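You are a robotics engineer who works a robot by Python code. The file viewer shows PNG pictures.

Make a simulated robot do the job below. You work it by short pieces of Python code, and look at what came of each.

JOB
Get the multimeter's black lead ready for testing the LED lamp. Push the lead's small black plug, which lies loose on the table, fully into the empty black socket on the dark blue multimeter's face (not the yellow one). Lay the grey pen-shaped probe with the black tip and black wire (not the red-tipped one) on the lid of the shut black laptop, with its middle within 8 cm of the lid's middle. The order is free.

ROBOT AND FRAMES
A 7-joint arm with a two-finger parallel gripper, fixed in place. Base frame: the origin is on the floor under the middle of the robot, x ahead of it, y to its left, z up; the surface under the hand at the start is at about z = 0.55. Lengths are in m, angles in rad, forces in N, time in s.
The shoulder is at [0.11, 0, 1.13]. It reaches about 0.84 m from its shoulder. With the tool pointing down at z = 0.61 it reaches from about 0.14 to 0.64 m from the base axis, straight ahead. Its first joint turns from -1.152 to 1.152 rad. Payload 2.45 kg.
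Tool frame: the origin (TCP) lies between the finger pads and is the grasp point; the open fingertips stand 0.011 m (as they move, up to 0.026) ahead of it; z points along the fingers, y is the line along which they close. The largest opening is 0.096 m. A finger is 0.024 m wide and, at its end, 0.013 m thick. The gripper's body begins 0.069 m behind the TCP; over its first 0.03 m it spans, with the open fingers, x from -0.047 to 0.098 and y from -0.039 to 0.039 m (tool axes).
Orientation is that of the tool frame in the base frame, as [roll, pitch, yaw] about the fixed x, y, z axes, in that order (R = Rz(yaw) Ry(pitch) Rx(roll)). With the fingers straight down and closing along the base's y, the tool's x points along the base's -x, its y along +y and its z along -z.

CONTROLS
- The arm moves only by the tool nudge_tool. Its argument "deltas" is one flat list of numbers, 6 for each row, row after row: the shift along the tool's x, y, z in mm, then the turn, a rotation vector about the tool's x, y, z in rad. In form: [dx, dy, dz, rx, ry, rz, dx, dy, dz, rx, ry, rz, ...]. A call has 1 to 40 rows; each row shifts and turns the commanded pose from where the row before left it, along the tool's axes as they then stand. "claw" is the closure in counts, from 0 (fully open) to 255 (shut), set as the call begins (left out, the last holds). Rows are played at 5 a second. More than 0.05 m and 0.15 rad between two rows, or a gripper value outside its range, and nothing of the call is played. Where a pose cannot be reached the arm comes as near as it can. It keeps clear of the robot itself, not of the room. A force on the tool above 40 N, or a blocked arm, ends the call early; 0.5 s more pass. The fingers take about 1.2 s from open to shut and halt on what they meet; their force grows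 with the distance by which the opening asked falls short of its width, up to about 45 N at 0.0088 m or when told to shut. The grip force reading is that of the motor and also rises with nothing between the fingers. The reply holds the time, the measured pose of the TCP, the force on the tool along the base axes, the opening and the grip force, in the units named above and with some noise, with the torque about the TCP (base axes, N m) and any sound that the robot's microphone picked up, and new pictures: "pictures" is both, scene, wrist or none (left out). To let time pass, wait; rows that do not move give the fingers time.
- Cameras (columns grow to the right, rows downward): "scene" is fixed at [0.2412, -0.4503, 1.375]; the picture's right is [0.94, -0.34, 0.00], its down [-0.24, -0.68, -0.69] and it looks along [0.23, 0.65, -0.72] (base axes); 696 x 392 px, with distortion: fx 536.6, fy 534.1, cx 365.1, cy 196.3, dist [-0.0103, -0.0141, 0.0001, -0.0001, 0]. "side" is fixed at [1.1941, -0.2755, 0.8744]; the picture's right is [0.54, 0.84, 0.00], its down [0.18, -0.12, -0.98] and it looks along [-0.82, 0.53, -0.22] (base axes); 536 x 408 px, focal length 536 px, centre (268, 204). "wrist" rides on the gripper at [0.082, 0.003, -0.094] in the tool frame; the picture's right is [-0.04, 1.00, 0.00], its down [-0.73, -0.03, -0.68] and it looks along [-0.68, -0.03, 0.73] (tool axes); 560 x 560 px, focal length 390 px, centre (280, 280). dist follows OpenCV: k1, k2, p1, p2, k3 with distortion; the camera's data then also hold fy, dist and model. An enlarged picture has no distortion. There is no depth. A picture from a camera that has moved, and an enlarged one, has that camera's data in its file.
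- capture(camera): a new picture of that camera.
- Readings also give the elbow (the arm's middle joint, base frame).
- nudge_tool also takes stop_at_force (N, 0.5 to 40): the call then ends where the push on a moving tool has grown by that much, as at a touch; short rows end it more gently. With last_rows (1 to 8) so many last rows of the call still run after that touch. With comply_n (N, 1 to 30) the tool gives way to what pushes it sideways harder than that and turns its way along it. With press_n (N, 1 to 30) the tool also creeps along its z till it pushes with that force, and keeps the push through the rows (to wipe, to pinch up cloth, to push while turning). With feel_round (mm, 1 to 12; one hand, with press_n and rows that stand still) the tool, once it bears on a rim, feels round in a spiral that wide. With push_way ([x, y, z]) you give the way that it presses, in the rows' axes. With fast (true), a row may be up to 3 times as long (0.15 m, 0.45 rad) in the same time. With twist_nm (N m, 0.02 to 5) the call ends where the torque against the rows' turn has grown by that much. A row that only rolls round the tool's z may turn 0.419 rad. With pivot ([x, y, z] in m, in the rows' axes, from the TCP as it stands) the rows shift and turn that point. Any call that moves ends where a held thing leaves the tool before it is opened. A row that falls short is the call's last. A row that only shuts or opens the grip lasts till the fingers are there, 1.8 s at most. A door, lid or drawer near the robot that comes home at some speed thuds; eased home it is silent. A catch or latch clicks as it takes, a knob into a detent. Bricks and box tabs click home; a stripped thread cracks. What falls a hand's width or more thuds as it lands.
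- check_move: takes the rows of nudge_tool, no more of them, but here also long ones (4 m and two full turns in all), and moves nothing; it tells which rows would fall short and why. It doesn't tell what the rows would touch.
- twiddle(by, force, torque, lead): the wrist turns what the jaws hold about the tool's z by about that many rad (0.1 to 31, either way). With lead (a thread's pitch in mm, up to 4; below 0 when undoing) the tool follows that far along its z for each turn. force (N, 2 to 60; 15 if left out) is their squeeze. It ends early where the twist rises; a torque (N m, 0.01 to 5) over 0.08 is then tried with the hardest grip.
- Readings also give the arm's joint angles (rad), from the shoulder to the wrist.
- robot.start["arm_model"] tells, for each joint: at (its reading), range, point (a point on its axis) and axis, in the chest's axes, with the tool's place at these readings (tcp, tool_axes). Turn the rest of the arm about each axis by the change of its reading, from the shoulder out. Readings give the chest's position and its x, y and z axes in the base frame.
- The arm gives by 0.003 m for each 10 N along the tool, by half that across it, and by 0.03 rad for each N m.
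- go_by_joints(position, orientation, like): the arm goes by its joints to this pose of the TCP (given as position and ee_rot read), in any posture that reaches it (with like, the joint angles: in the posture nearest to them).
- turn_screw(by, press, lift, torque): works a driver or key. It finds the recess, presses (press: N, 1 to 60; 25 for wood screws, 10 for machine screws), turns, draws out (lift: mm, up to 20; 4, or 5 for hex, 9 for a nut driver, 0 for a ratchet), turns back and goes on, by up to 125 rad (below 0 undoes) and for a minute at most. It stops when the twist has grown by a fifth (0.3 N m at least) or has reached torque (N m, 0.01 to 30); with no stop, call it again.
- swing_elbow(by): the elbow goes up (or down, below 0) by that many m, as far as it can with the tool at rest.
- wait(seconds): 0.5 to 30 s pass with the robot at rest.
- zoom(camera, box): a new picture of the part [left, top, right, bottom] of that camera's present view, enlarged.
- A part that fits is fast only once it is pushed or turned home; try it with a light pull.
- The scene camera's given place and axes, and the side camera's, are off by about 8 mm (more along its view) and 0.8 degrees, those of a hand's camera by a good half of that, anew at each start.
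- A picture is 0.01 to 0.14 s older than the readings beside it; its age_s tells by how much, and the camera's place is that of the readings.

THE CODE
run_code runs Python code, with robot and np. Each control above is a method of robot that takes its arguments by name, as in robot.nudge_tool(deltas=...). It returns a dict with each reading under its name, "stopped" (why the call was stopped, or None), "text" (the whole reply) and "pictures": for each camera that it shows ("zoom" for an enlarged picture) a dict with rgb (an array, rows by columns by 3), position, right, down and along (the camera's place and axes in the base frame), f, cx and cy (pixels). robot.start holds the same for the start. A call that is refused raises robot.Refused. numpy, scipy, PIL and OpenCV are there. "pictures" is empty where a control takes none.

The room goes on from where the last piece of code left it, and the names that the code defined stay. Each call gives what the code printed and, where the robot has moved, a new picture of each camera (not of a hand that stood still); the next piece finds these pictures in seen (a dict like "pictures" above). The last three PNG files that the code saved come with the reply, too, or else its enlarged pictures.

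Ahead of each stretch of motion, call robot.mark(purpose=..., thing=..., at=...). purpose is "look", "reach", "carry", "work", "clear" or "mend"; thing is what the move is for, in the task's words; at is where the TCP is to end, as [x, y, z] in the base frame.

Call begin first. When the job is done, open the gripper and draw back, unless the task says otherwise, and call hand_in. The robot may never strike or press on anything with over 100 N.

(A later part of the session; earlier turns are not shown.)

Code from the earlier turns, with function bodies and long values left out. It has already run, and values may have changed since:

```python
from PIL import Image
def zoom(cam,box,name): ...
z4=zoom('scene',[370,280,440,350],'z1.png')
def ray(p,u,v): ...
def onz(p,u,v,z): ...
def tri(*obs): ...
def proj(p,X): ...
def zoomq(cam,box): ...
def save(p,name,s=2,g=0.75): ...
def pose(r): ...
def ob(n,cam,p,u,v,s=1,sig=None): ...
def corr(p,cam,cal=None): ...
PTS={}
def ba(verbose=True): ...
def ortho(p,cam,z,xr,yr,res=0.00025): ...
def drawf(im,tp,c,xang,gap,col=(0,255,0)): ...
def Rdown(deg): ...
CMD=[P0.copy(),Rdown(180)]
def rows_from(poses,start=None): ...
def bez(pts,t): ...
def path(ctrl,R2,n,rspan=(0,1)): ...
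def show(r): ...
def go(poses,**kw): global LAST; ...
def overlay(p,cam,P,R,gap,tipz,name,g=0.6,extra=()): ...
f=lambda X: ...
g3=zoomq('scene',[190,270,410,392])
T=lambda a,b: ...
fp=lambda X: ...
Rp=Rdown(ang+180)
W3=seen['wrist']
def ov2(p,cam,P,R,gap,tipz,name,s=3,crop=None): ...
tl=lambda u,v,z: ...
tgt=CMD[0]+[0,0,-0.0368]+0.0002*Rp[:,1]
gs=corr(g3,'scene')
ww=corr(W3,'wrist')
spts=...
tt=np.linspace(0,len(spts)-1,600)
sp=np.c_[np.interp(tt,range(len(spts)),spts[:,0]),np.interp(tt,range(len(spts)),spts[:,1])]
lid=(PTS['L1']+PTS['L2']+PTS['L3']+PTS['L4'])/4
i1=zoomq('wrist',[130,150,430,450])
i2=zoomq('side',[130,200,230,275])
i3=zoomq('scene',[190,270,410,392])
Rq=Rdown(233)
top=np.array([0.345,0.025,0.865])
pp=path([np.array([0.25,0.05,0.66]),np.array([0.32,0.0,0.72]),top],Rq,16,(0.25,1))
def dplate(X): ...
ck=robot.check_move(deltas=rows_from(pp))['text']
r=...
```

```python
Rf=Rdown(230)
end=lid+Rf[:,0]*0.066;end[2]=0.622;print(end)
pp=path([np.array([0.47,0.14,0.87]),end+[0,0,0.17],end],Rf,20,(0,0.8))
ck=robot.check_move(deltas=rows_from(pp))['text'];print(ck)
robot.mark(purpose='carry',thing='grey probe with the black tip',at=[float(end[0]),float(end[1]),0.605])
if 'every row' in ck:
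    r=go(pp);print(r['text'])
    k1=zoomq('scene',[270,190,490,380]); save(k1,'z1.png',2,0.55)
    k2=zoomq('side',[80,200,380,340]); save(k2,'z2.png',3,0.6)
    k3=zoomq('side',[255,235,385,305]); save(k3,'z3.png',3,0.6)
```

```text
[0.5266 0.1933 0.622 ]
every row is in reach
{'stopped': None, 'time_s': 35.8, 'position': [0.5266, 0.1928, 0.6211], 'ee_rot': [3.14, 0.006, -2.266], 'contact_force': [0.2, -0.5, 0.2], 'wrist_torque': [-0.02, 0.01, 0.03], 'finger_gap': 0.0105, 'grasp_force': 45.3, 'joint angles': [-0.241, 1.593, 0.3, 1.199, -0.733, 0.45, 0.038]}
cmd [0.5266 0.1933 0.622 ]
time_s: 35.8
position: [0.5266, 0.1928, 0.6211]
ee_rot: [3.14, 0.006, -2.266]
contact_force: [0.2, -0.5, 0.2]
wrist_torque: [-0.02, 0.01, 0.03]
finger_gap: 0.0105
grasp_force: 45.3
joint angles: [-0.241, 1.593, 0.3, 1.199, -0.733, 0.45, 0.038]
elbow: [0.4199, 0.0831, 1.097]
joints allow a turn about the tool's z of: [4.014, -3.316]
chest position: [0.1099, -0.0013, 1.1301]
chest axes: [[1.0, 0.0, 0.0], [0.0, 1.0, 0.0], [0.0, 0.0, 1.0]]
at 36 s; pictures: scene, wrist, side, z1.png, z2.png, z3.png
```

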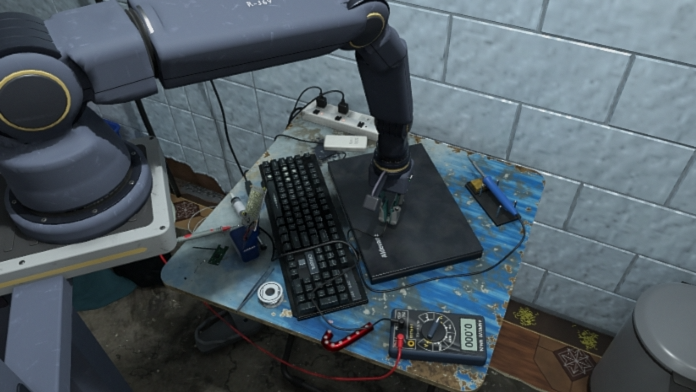

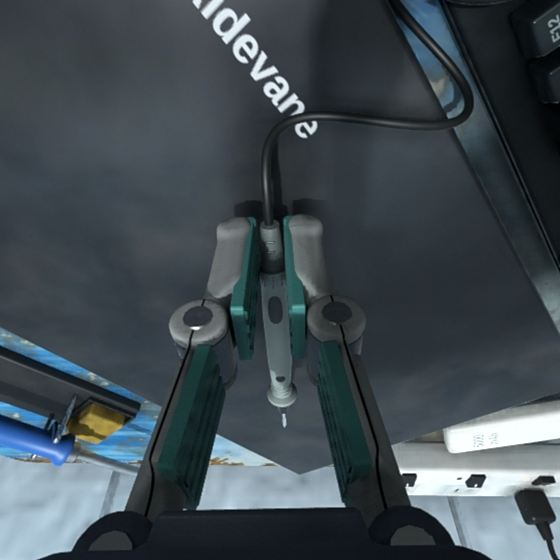

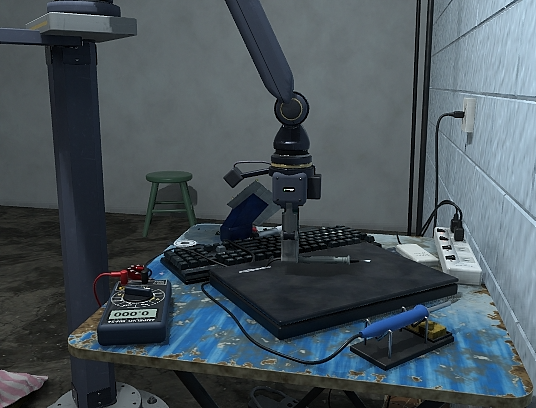

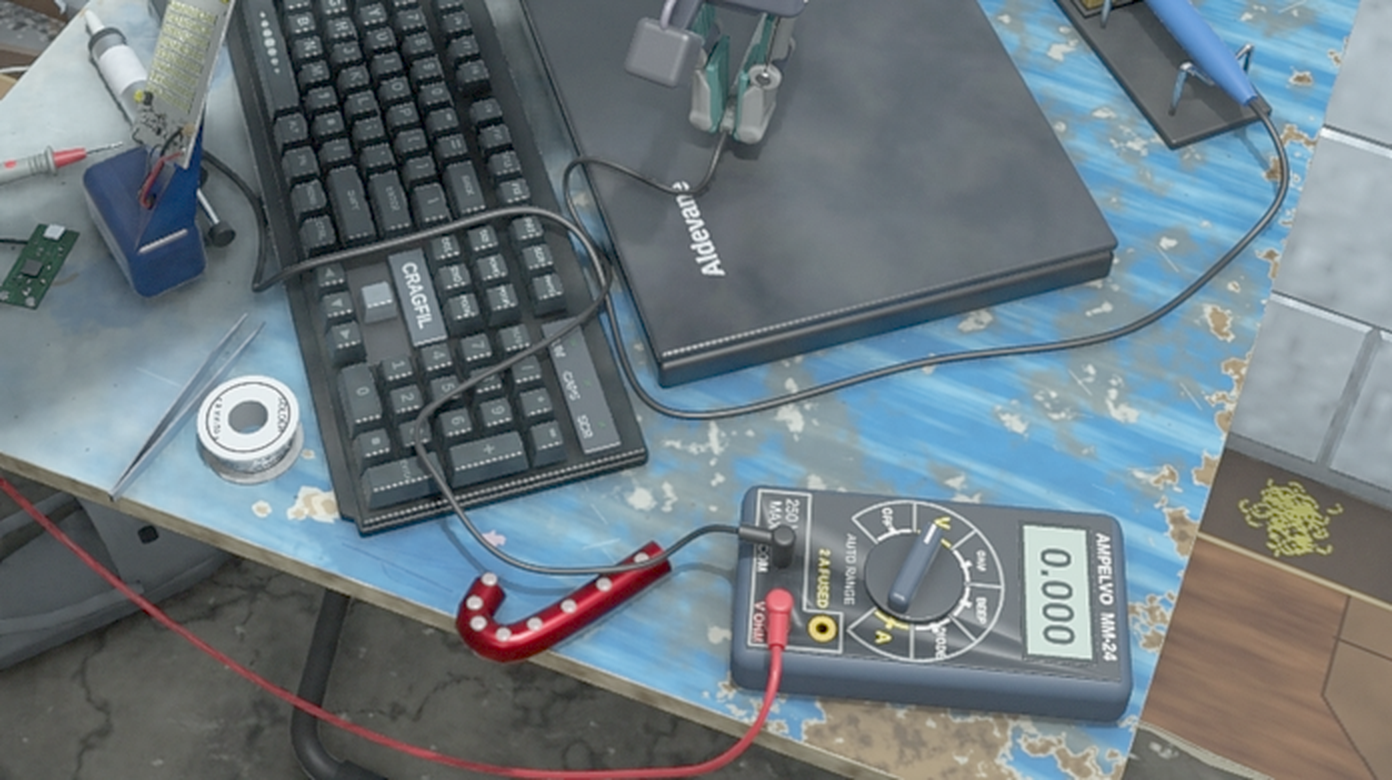

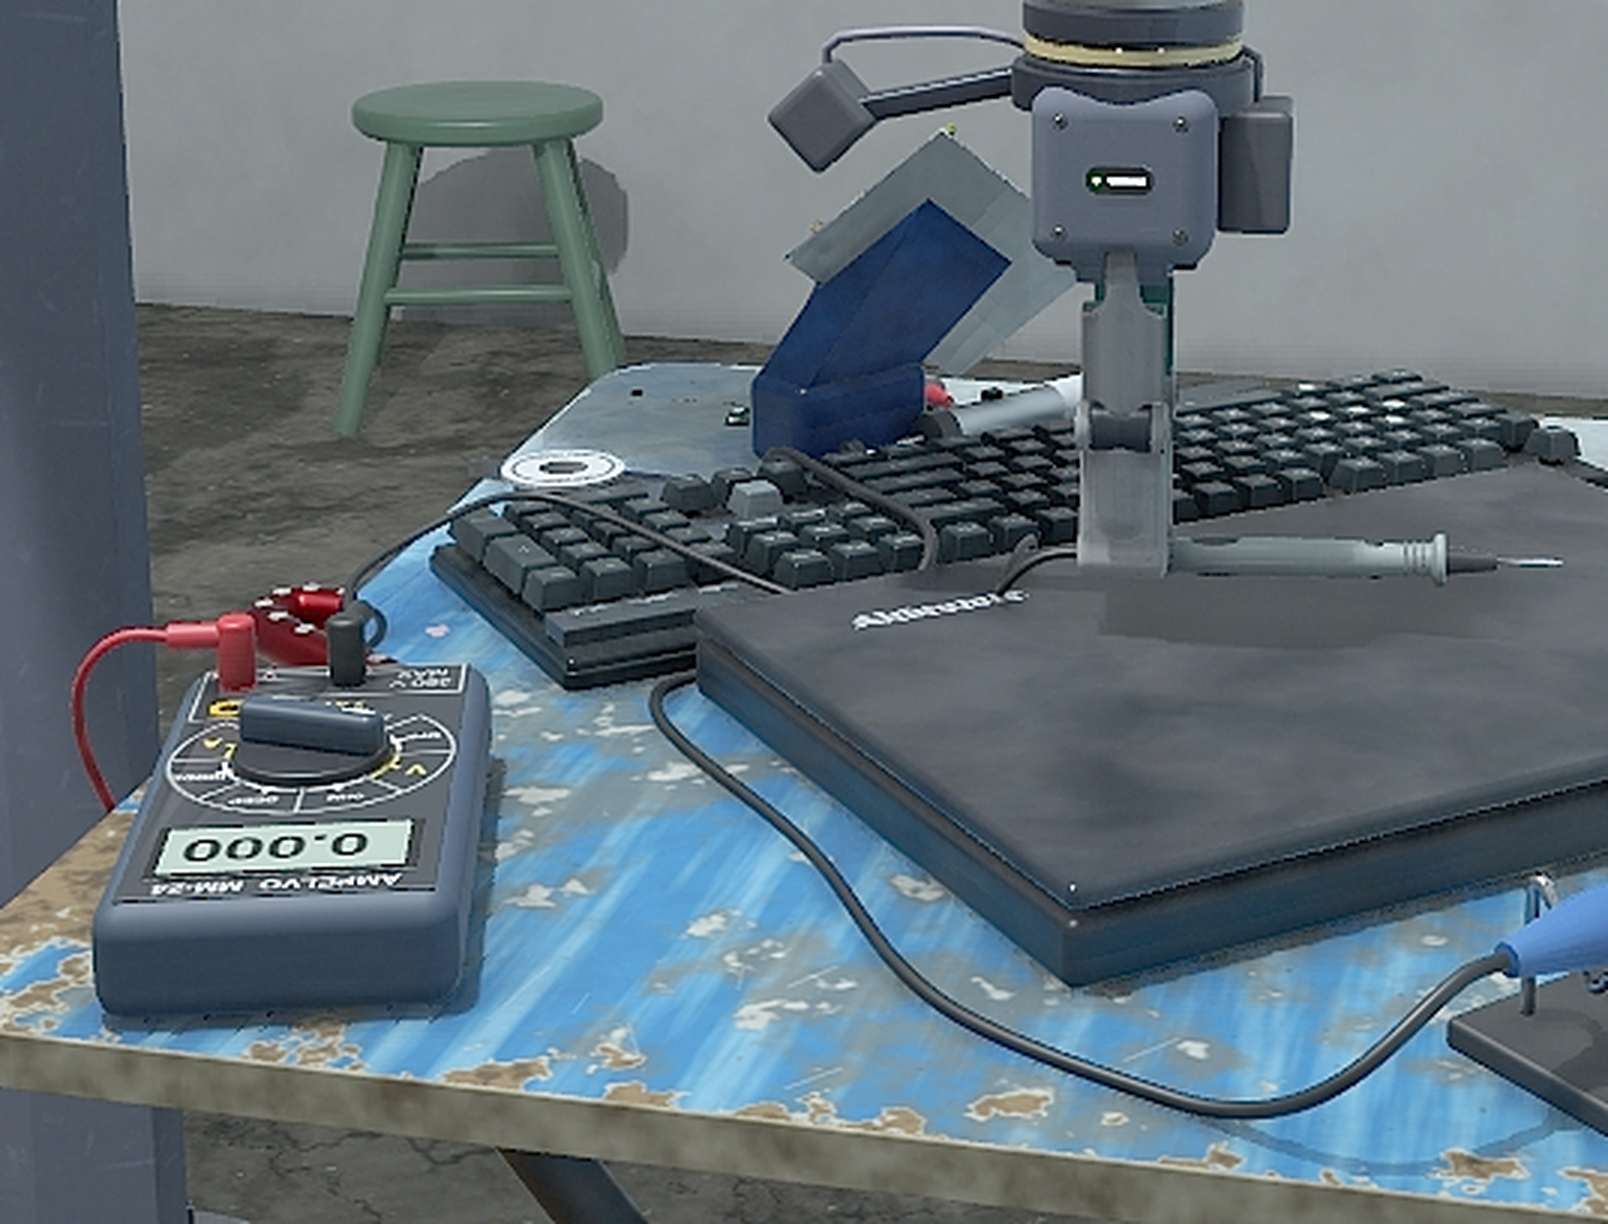

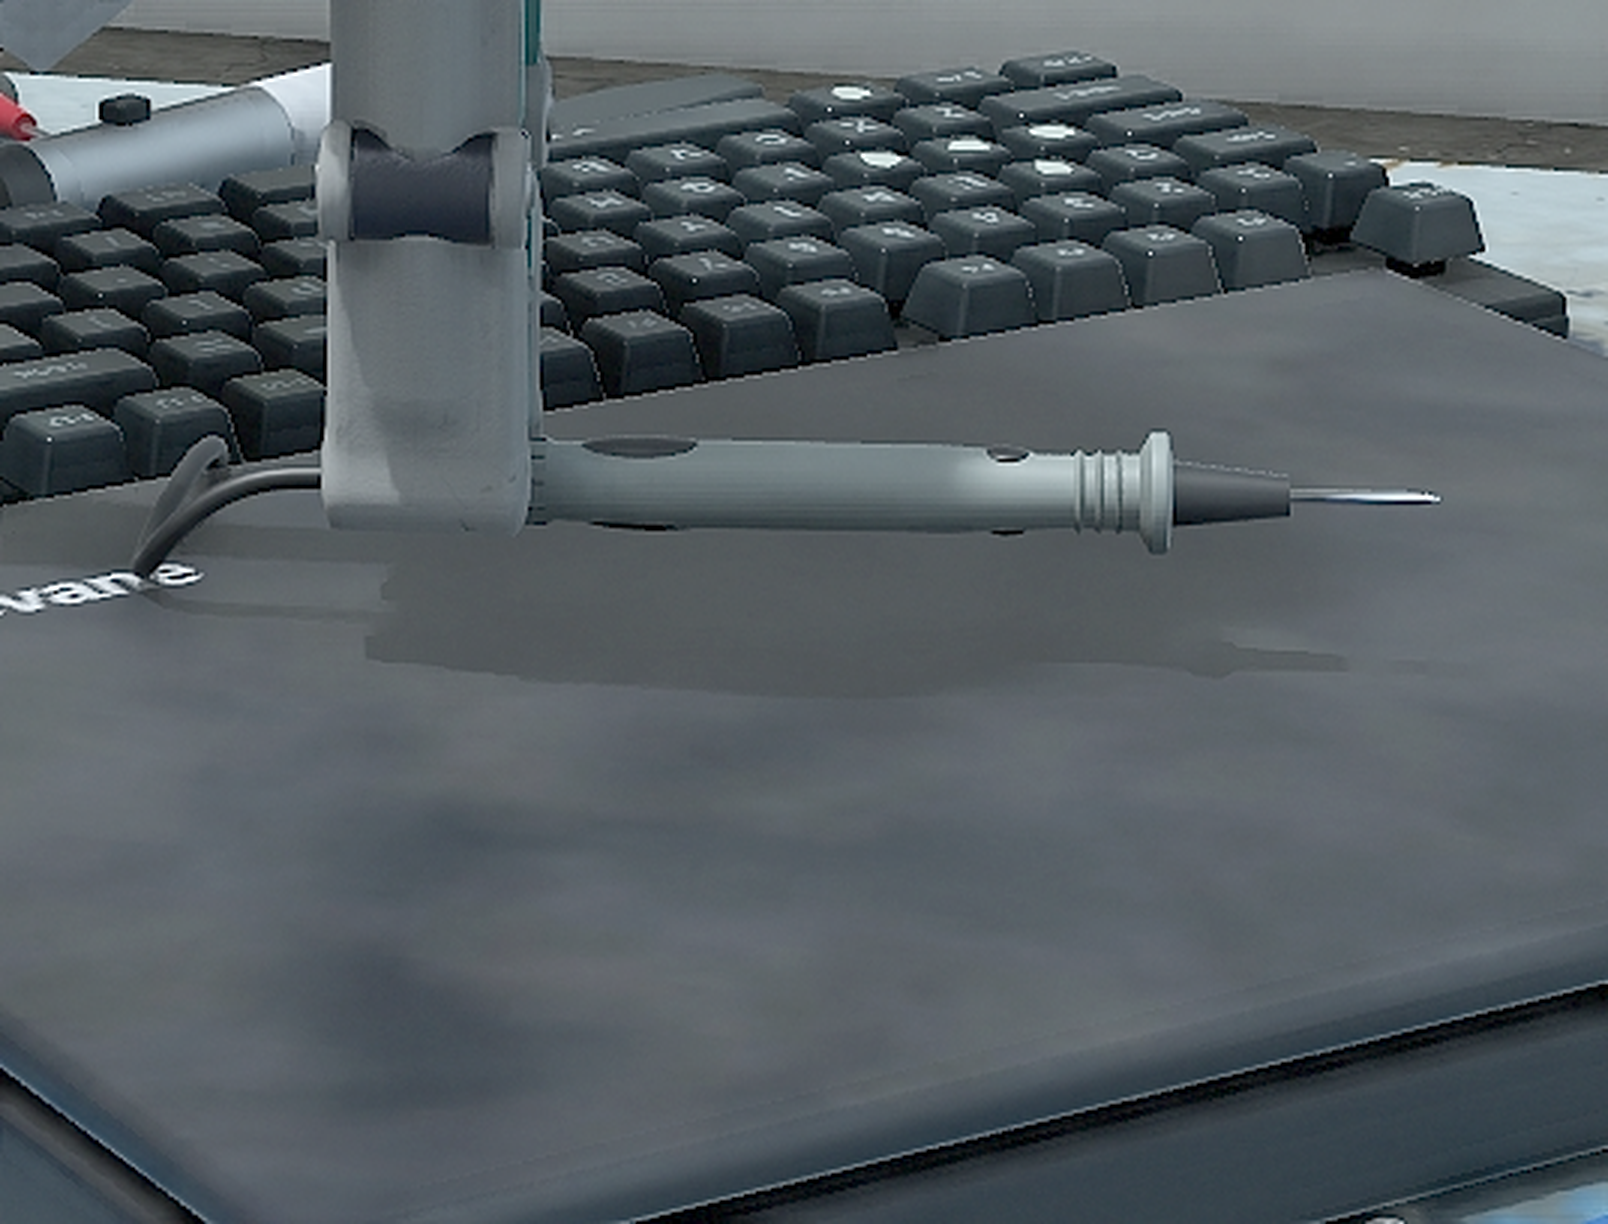

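```python
a=CMD[0].copy()
zs=[0.619,0.615,0.611,0.608,0.606,0.6048,0.6038,0.6028,0.6018]
r=go([(np.array([a[0],a[1],z]),Rf) for z in zs],stop_at_force=2.5);print(r['text'])
k3=zoomq('side',[255,235,385,305]); save(k3,'z3.png',3,0.6)
```

```text
{'stopped': "stopped in row 7: the force on the tool changed by as much as was asked; the commanded pose now lies on the row's line, as far along as the tool got", 'time_s': 37.6, 'position': [0.5267, 0.1925, 0.6063], 'ee_rot': [3.14, 0.006, -2.266], 'contact_force': [0.3, -0.2, 0.0], 'wrist_torque': [-0.01, 0.04, 0.01], 'finger_gap': 0.0105, 'grasp_force': 44.6, 'joint angles': [-0.243, 1.644, 0.304, 1.141, -0.731, 0.457, 0.021]}
cmd [0.5267 0.1925 0.6063]
time_s: 37.6
position: [0.5267, 0.1925, 0.6063]
ee_rot: [3.14, 0.006, -2.266]
contact_force: [0.3, -0.2, 0.0]
wrist_torque: [-0.01, 0.04, 0.01]
finger_gap: 0.0105
grasp_force: 44.6
joint angles: [-0.243, 1.644, 0.304, 1.141, -0.731, 0.457, 0.021]
elbow: [0.4172, 0.0847, 1.0795]
joints allow a turn about the tool's z of: [4.014, -3.142]
chest position: [0.1099, -0.0013, 1.1301]
chest axes: [[1.0, 0.0, 0.0], [0.0, 1.0, 0.0], [0.0, 0.0, 1.0]]
stopped in row 7: the force on the tool changed by as much as was asked; the commanded pose now lies on the row's line, as far along as the tool got
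at 38 s; pictures: scene, wrist, side, z3.png
```

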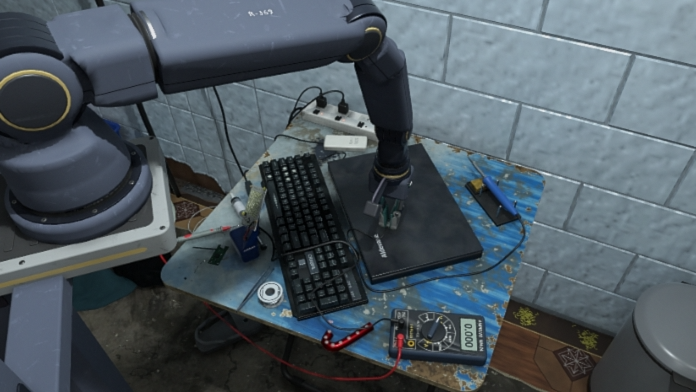

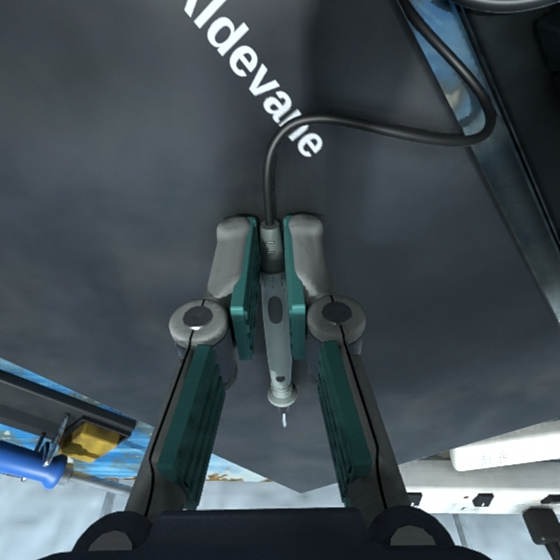

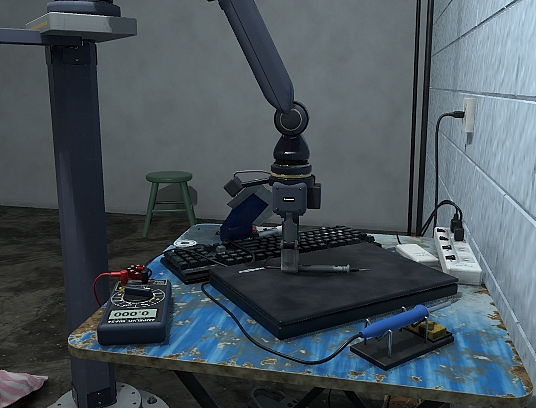

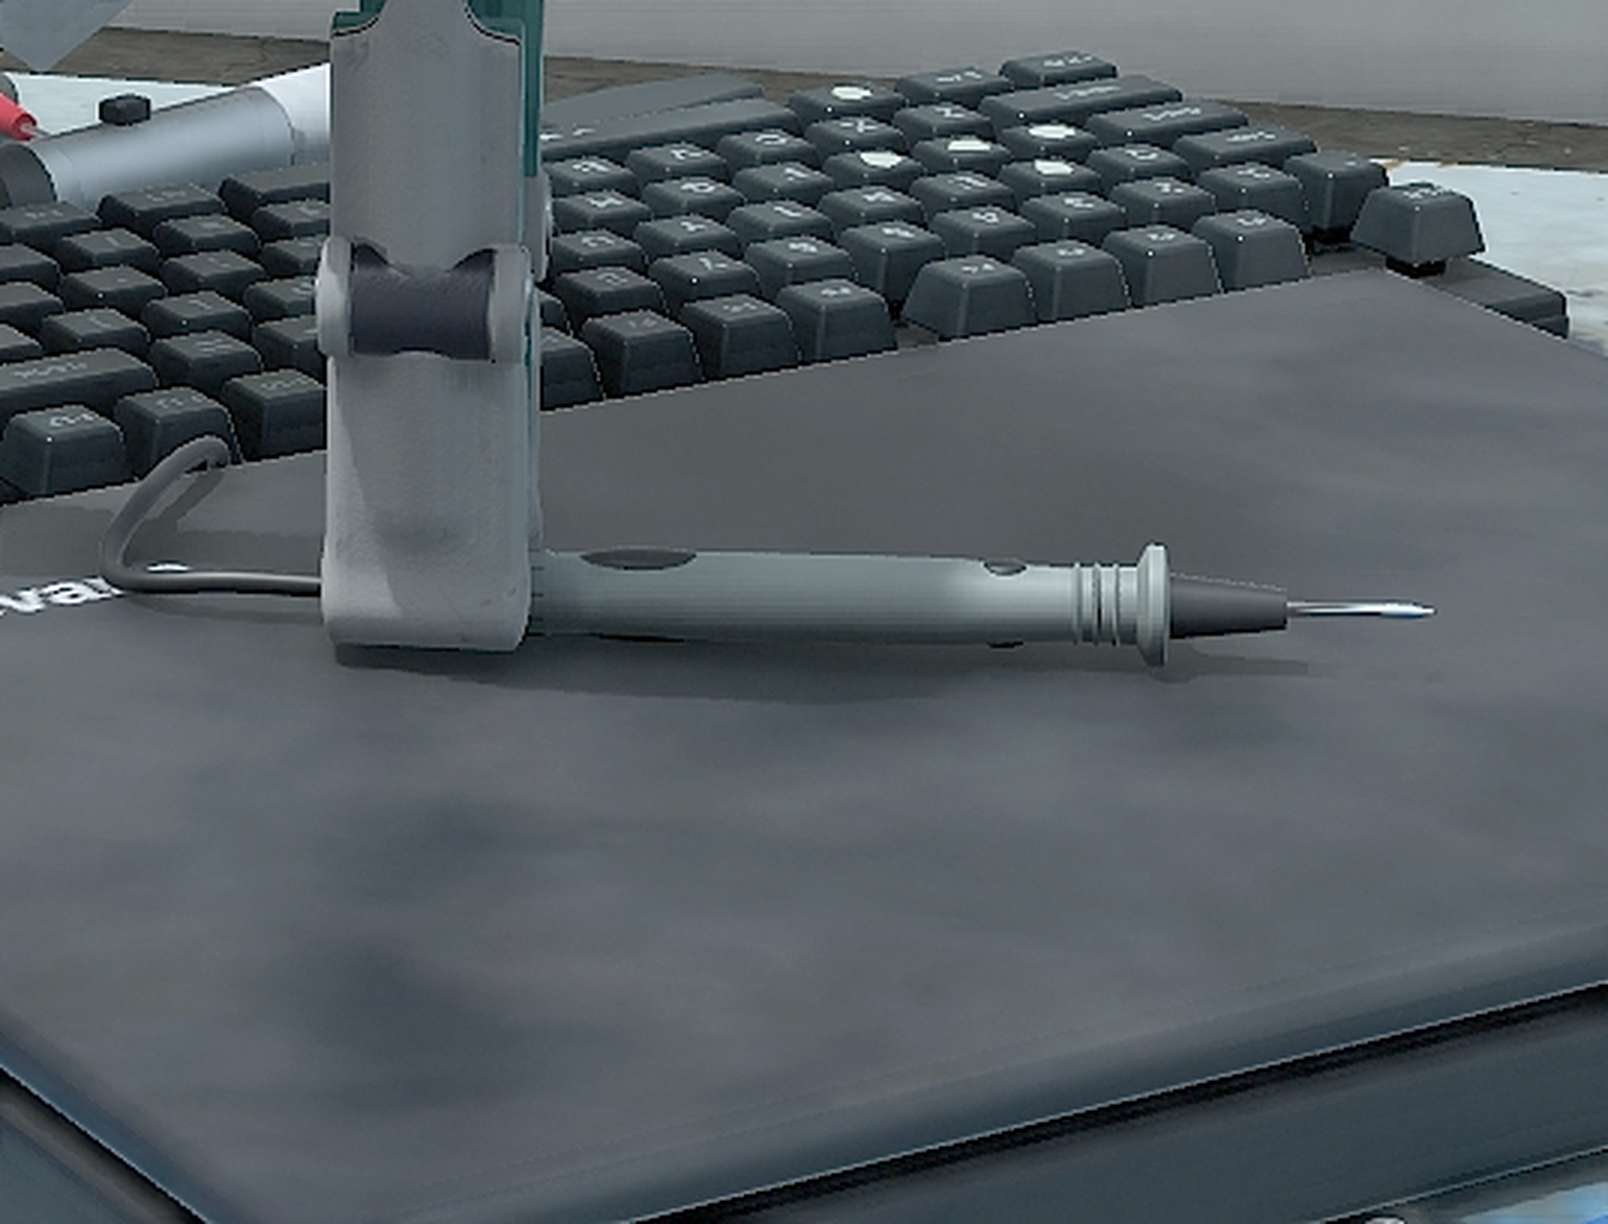

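```python
robot.mark(purpose='clear',thing='grey probe with the black tip',at=[0.48,0.19,0.78])
t0=CMD[0]+[0,0,-0.0005]
r=go([(t0,CMD[1])]*3,claw=165);print(r['text'])
k3=zoomq('wrist',[130,100,480,450]); save(k3,'z3.png',2,0.7)
```

```text
{'stopped': None, 'time_s': 39.1, 'position': [0.5274, 0.1937, 0.6055], 'ee_rot': [3.14, 0.006, -2.266], 'contact_force': [-0.9, -0.9, -0.6], 'wrist_torque': [-0.01, -0.02, 0.02], 'finger_gap': 0.0334, 'grasp_force': 0.0, 'joint angles': [-0.246, 1.642, 0.304, 1.141, -0.731, 0.456, 0.024]}
cmd [0.5267 0.1925 0.6058]
time_s: 39.1
position: [0.5274, 0.1937, 0.6055]
ee_rot: [3.14, 0.006, -2.266]
contact_force: [-0.9, -0.9, -0.6]
mean force: [0.4, 0.08, -0.16]
wrist_torque: [-0.01, -0.02, 0.02]
finger_gap: 0.0334
grasp_force: 0.0
joint angles: [-0.246, 1.642, 0.304, 1.141, -0.731, 0.456, 0.024]
elbow: [0.4192, 0.0858, 1.0779]
joints allow a turn about the tool's z of: [4.014, -3.142]
chest position: [0.1099, -0.0013, 1.1301]
chest axes: [[1.0, 0.0, 0.0], [0.0, 1.0, 0.0], [0.0, 0.0, 1.0]]
at 39 s; pictures: scene, wrist, side, z3.png
```

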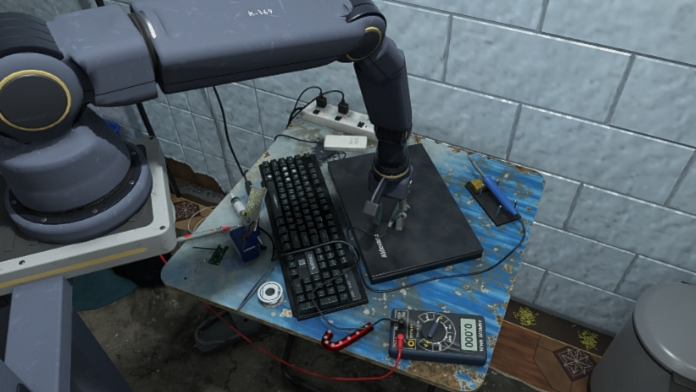

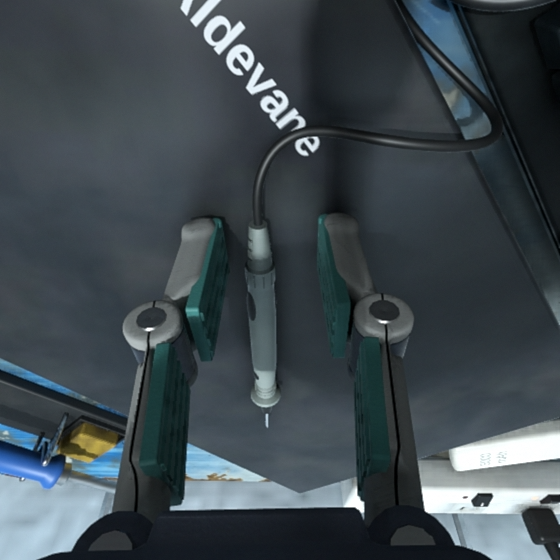

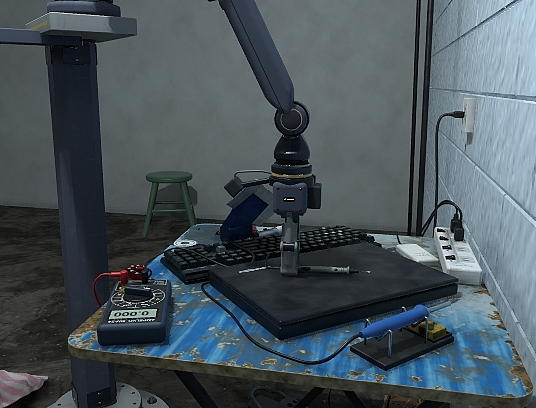

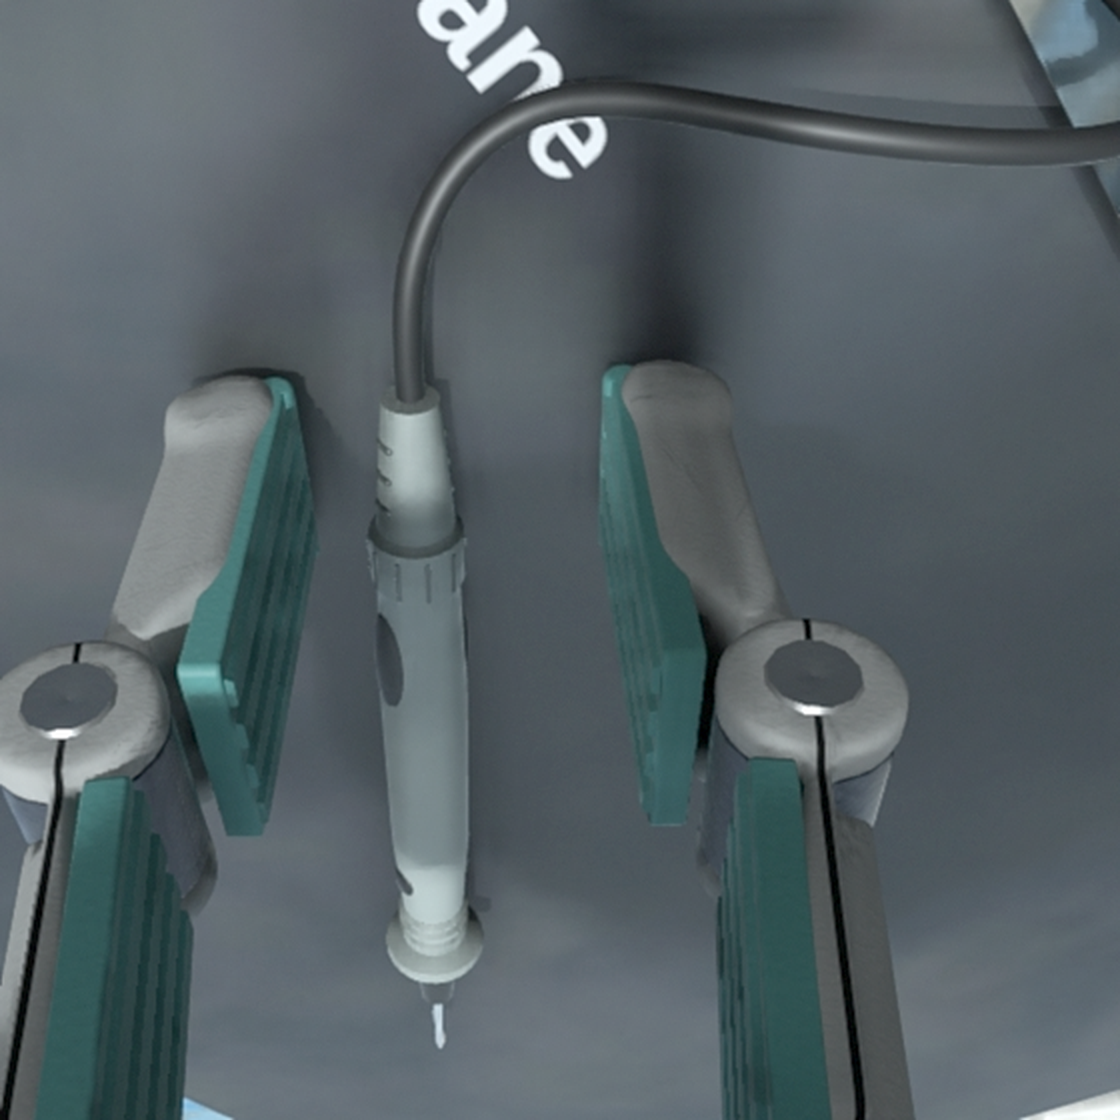

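```python
a=CMD[0].copy()
pp=path([a+[0,0,0.10],np.array([0.48,0.19,0.78])],Rf,9)
ck=robot.check_move(deltas=rows_from(pp))['text'];print(ck)
r=go(pp,claw=0);print(r['text'])
m1=zoomq('scene',[300,130,510,300]); save(m1,'z1.png',2,0.7)
m2=zoomq('side',[110,245,210,325]); save(m2,'z2.png',2,0.7)
m3=zoomq('scene',[150,180,510,390]); save(m3,'z3.png',2,0.7)
```

```text
every row is in reach
{'stopped': None, 'time_s': 41.3, 'position': [0.4833, 0.1912, 0.7811], 'ee_rot': [-3.138, -0.003, -2.268], 'contact_force': [-0.4, -0.5, 0.2], 'wrist_torque': [0.02, 0.02, 0.03], 'finger_gap': 0.0958, 'grasp_force': 0.0, 'joint angles': [-0.253, 1.072, 0.29, 1.754, -0.675, 0.421, 0.152]}
cmd [0.48 0.19 0.78]
time_s: 41.3
position: [0.4833, 0.1912, 0.7811]
ee_rot: [-3.138, -0.003, -2.268]
contact_force: [-0.4, -0.5, 0.2]
wrist_torque: [0.02, 0.02, 0.03]
finger_gap: 0.0958
grasp_force: 0.0
joint angles: [-0.253, 1.072, 0.29, 1.754, -0.675, 0.421, 0.152]
elbow: [0.397, 0.0805, 1.2613]
joints allow a turn about the tool's z of: [4.363, -3.491]
chest position: [0.1099, -0.0013, 1.1301]
chest axes: [[1.0, 0.0, 0.0], [0.0, 1.0, 0.0], [0.0, 0.0, 1.0]]
at 41 s; pictures: scene, wrist, side, z1.png, z2.png, z3.png
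```

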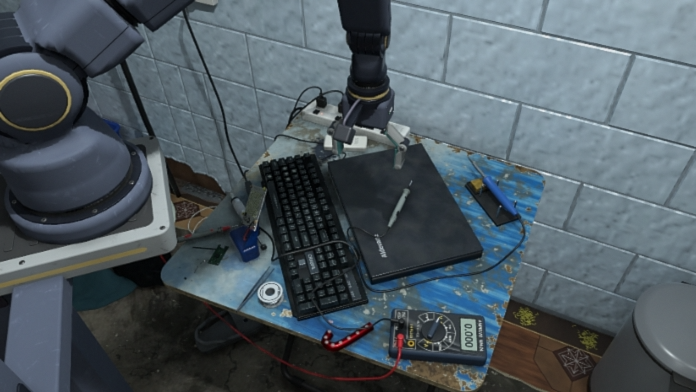

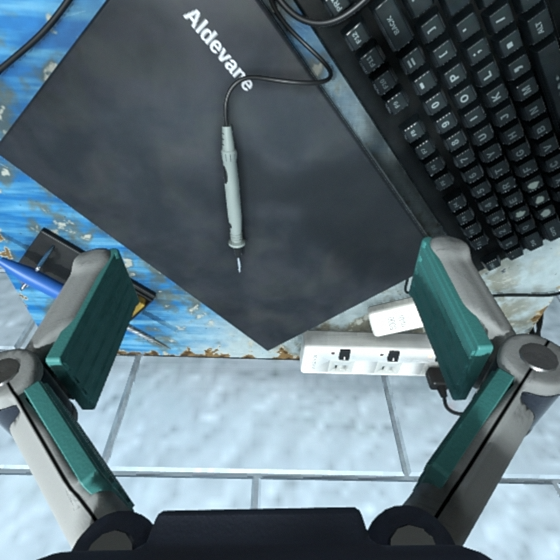

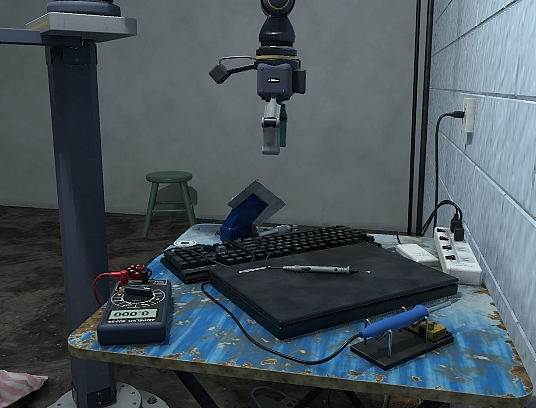

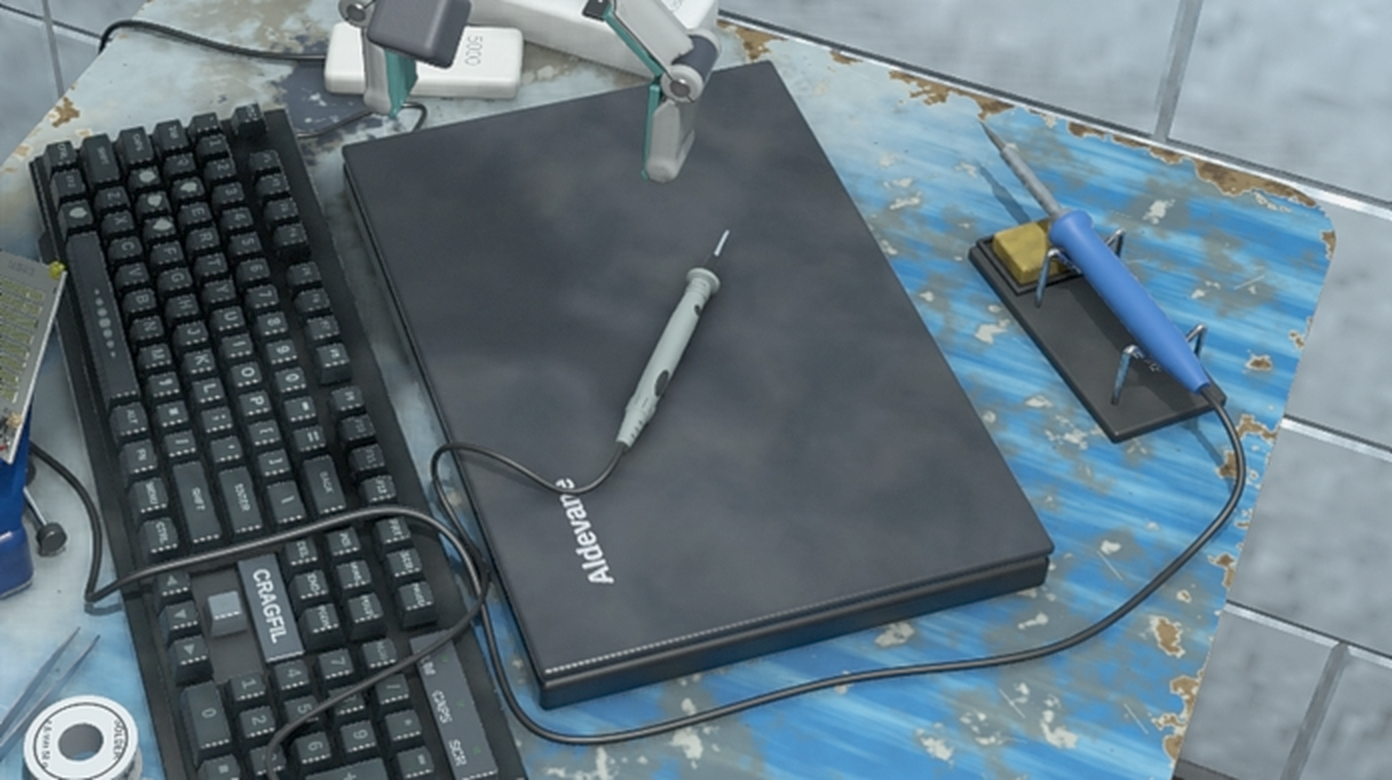

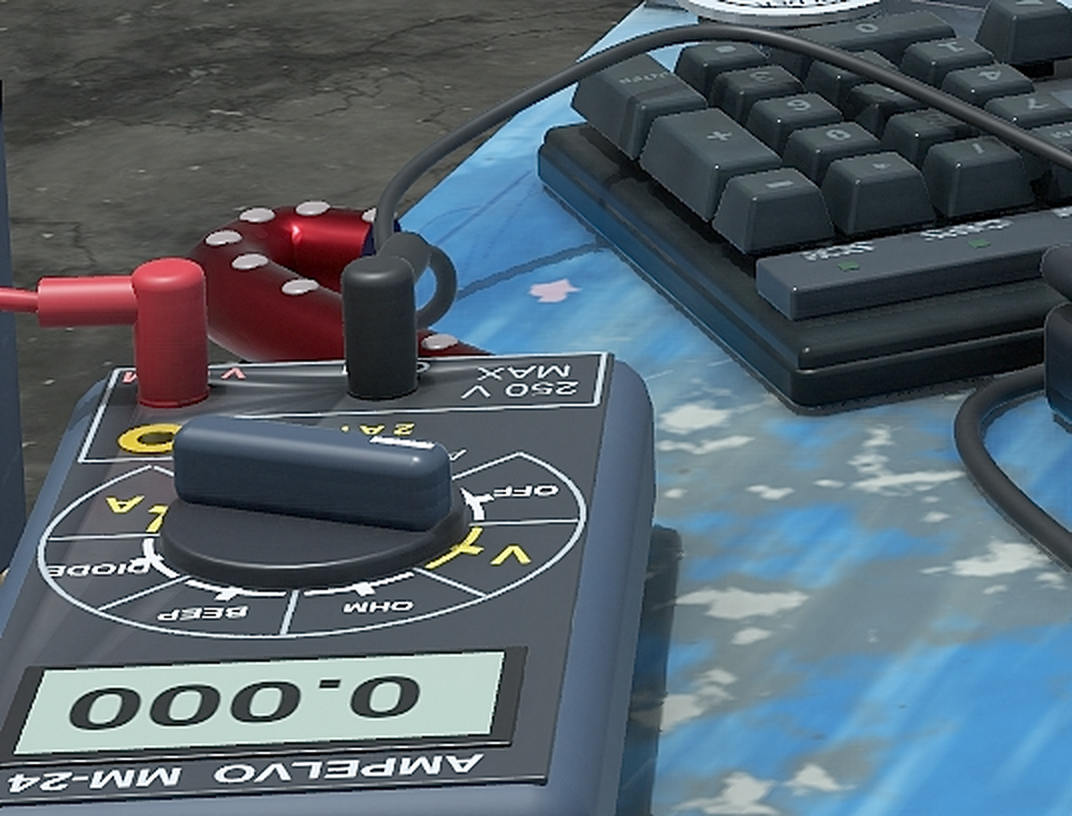

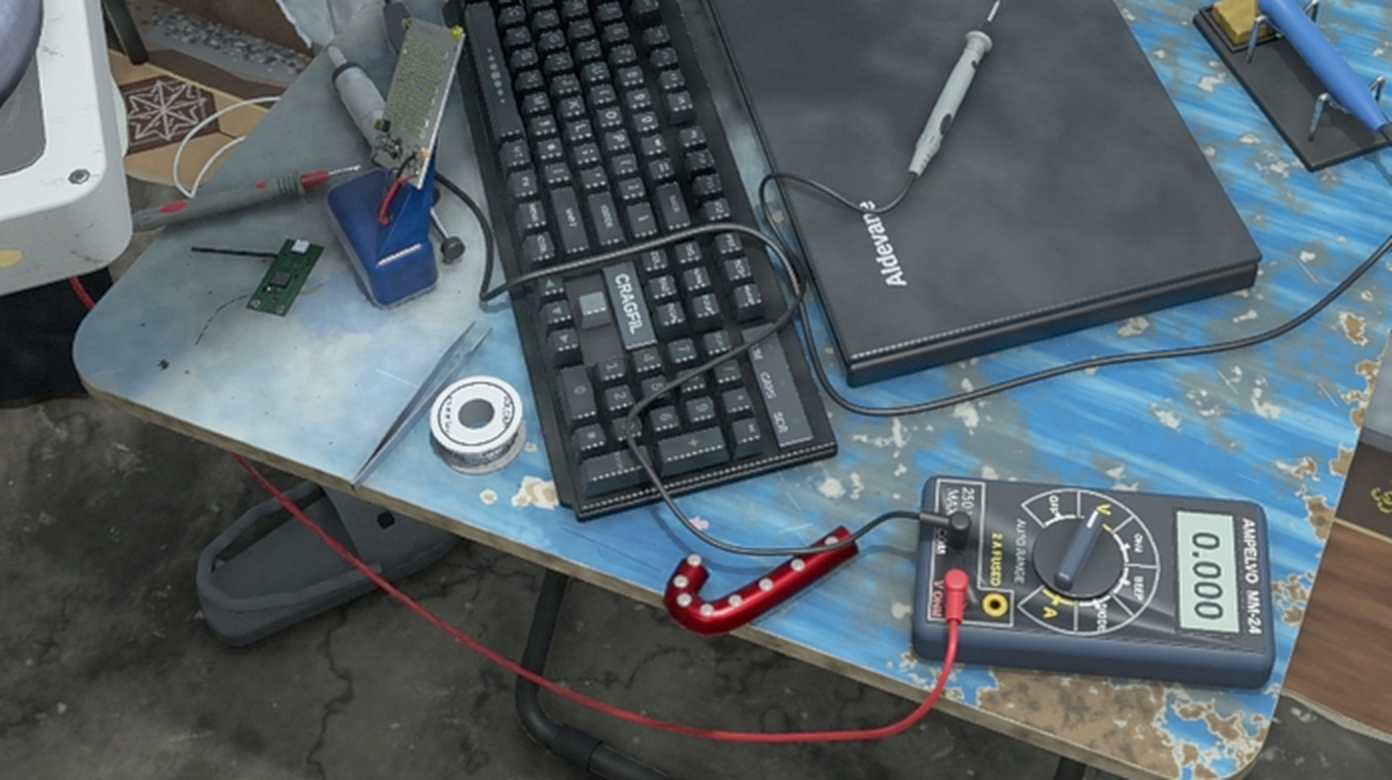

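```python
q=corr(m1,'scene')
mid=(onz(q,622/2,446/2,0.5815)+onz(q,727/2,231/2,0.584))/2
print('probe middle',mid,'lid middle',lid,'distance',np.linalg.norm((mid-lid)[:2]))
w_a=robot.capture(camera='wrist')['pictures']['wrist']['rgb']
print(robot.wait(seconds=1.0)['text'])
w_b=robot.capture(camera='wrist')['pictures']['wrist']['rgb']
def cen(im):
    m=im[120:280,200:270].mean(2)>140;y,x=np.nonzero(m);return x.mean(),y.mean()
print(cen(w_a),cen(w_b))
n4=zoomq('scene',[370,280,440,350])
Image.fromarray(np.vstack([z4['rgb'],n4['rgb']])).save('z1.png')
```

```text
probe middle [0.568  0.2346 0.5827] lid middle [0.569  0.2439 0.5757] distance 0.009354545257731646
time_s: 42.3
position: [0.4836, 0.1913, 0.7811]
ee_rot: [-3.138, -0.005, -2.268]
contact_force: [0.1, -0.6, -0.6]
mean force: [0.11, -0.08, 0.19]
wrist_torque: [0.04, -0.01, -0.02]
finger_gap: 0.0958
grasp_force: 0.1
joint angles: [-0.253, 1.073, 0.29, 1.752, -0.675, 0.422, 0.15]
elbow: [0.3937, 0.0808, 1.2592]
chest position: [0.1099, -0.0013, 1.1301]
chest axes: [[1.0, 0.0, 0.0], [0.0, 1.0, 0.0], [0.0, 0.0, 1.0]]
(np.float64(30.730580137659782), np.float64(69.37659783677483)) (np.float64(31.21097046413502), np.float64(69.6759493670886))
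at 42 s; pictures: scene, wrist, side, z1.png
```

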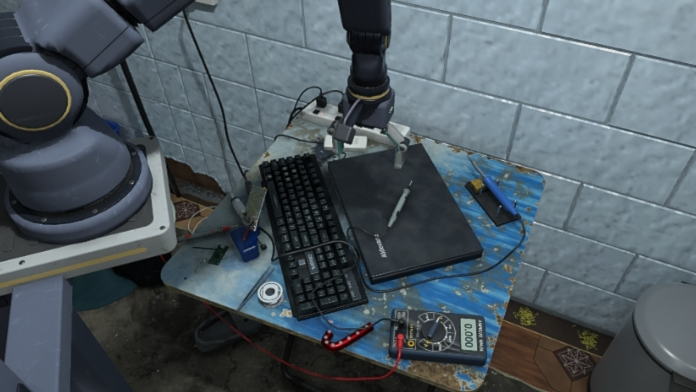

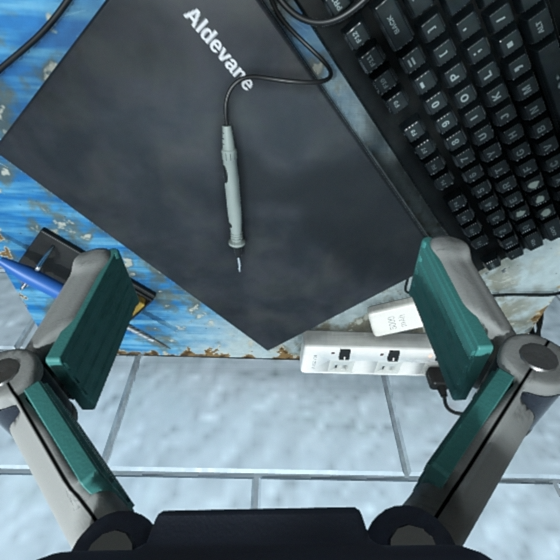

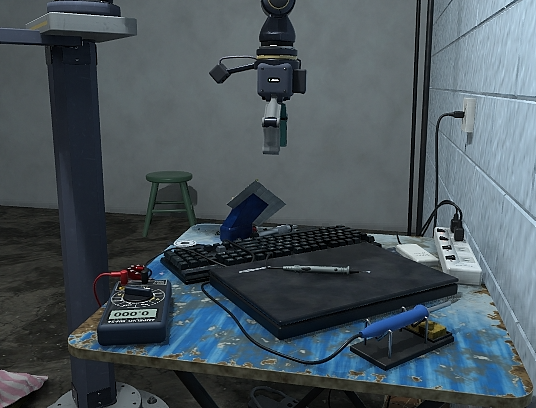

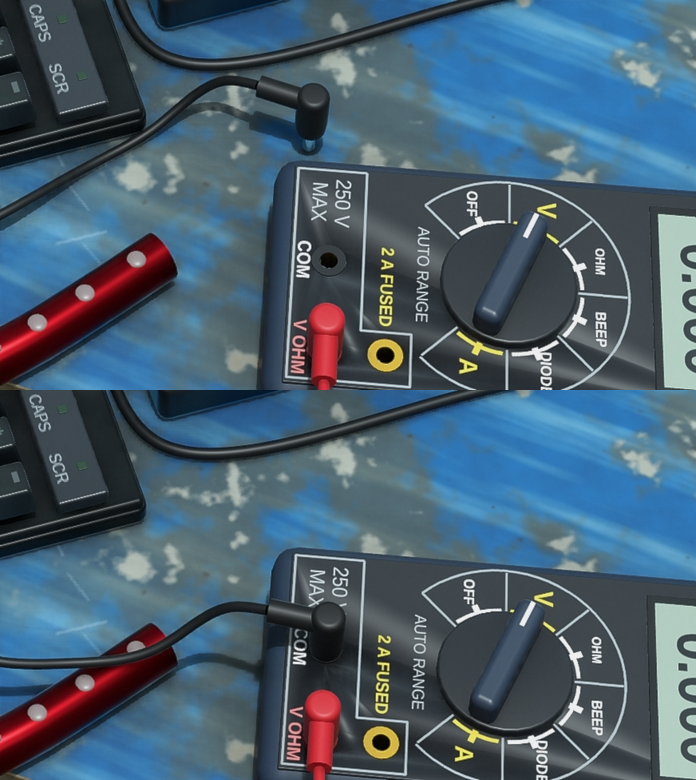

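Request:
hand_in()

```text
Handed in.
```

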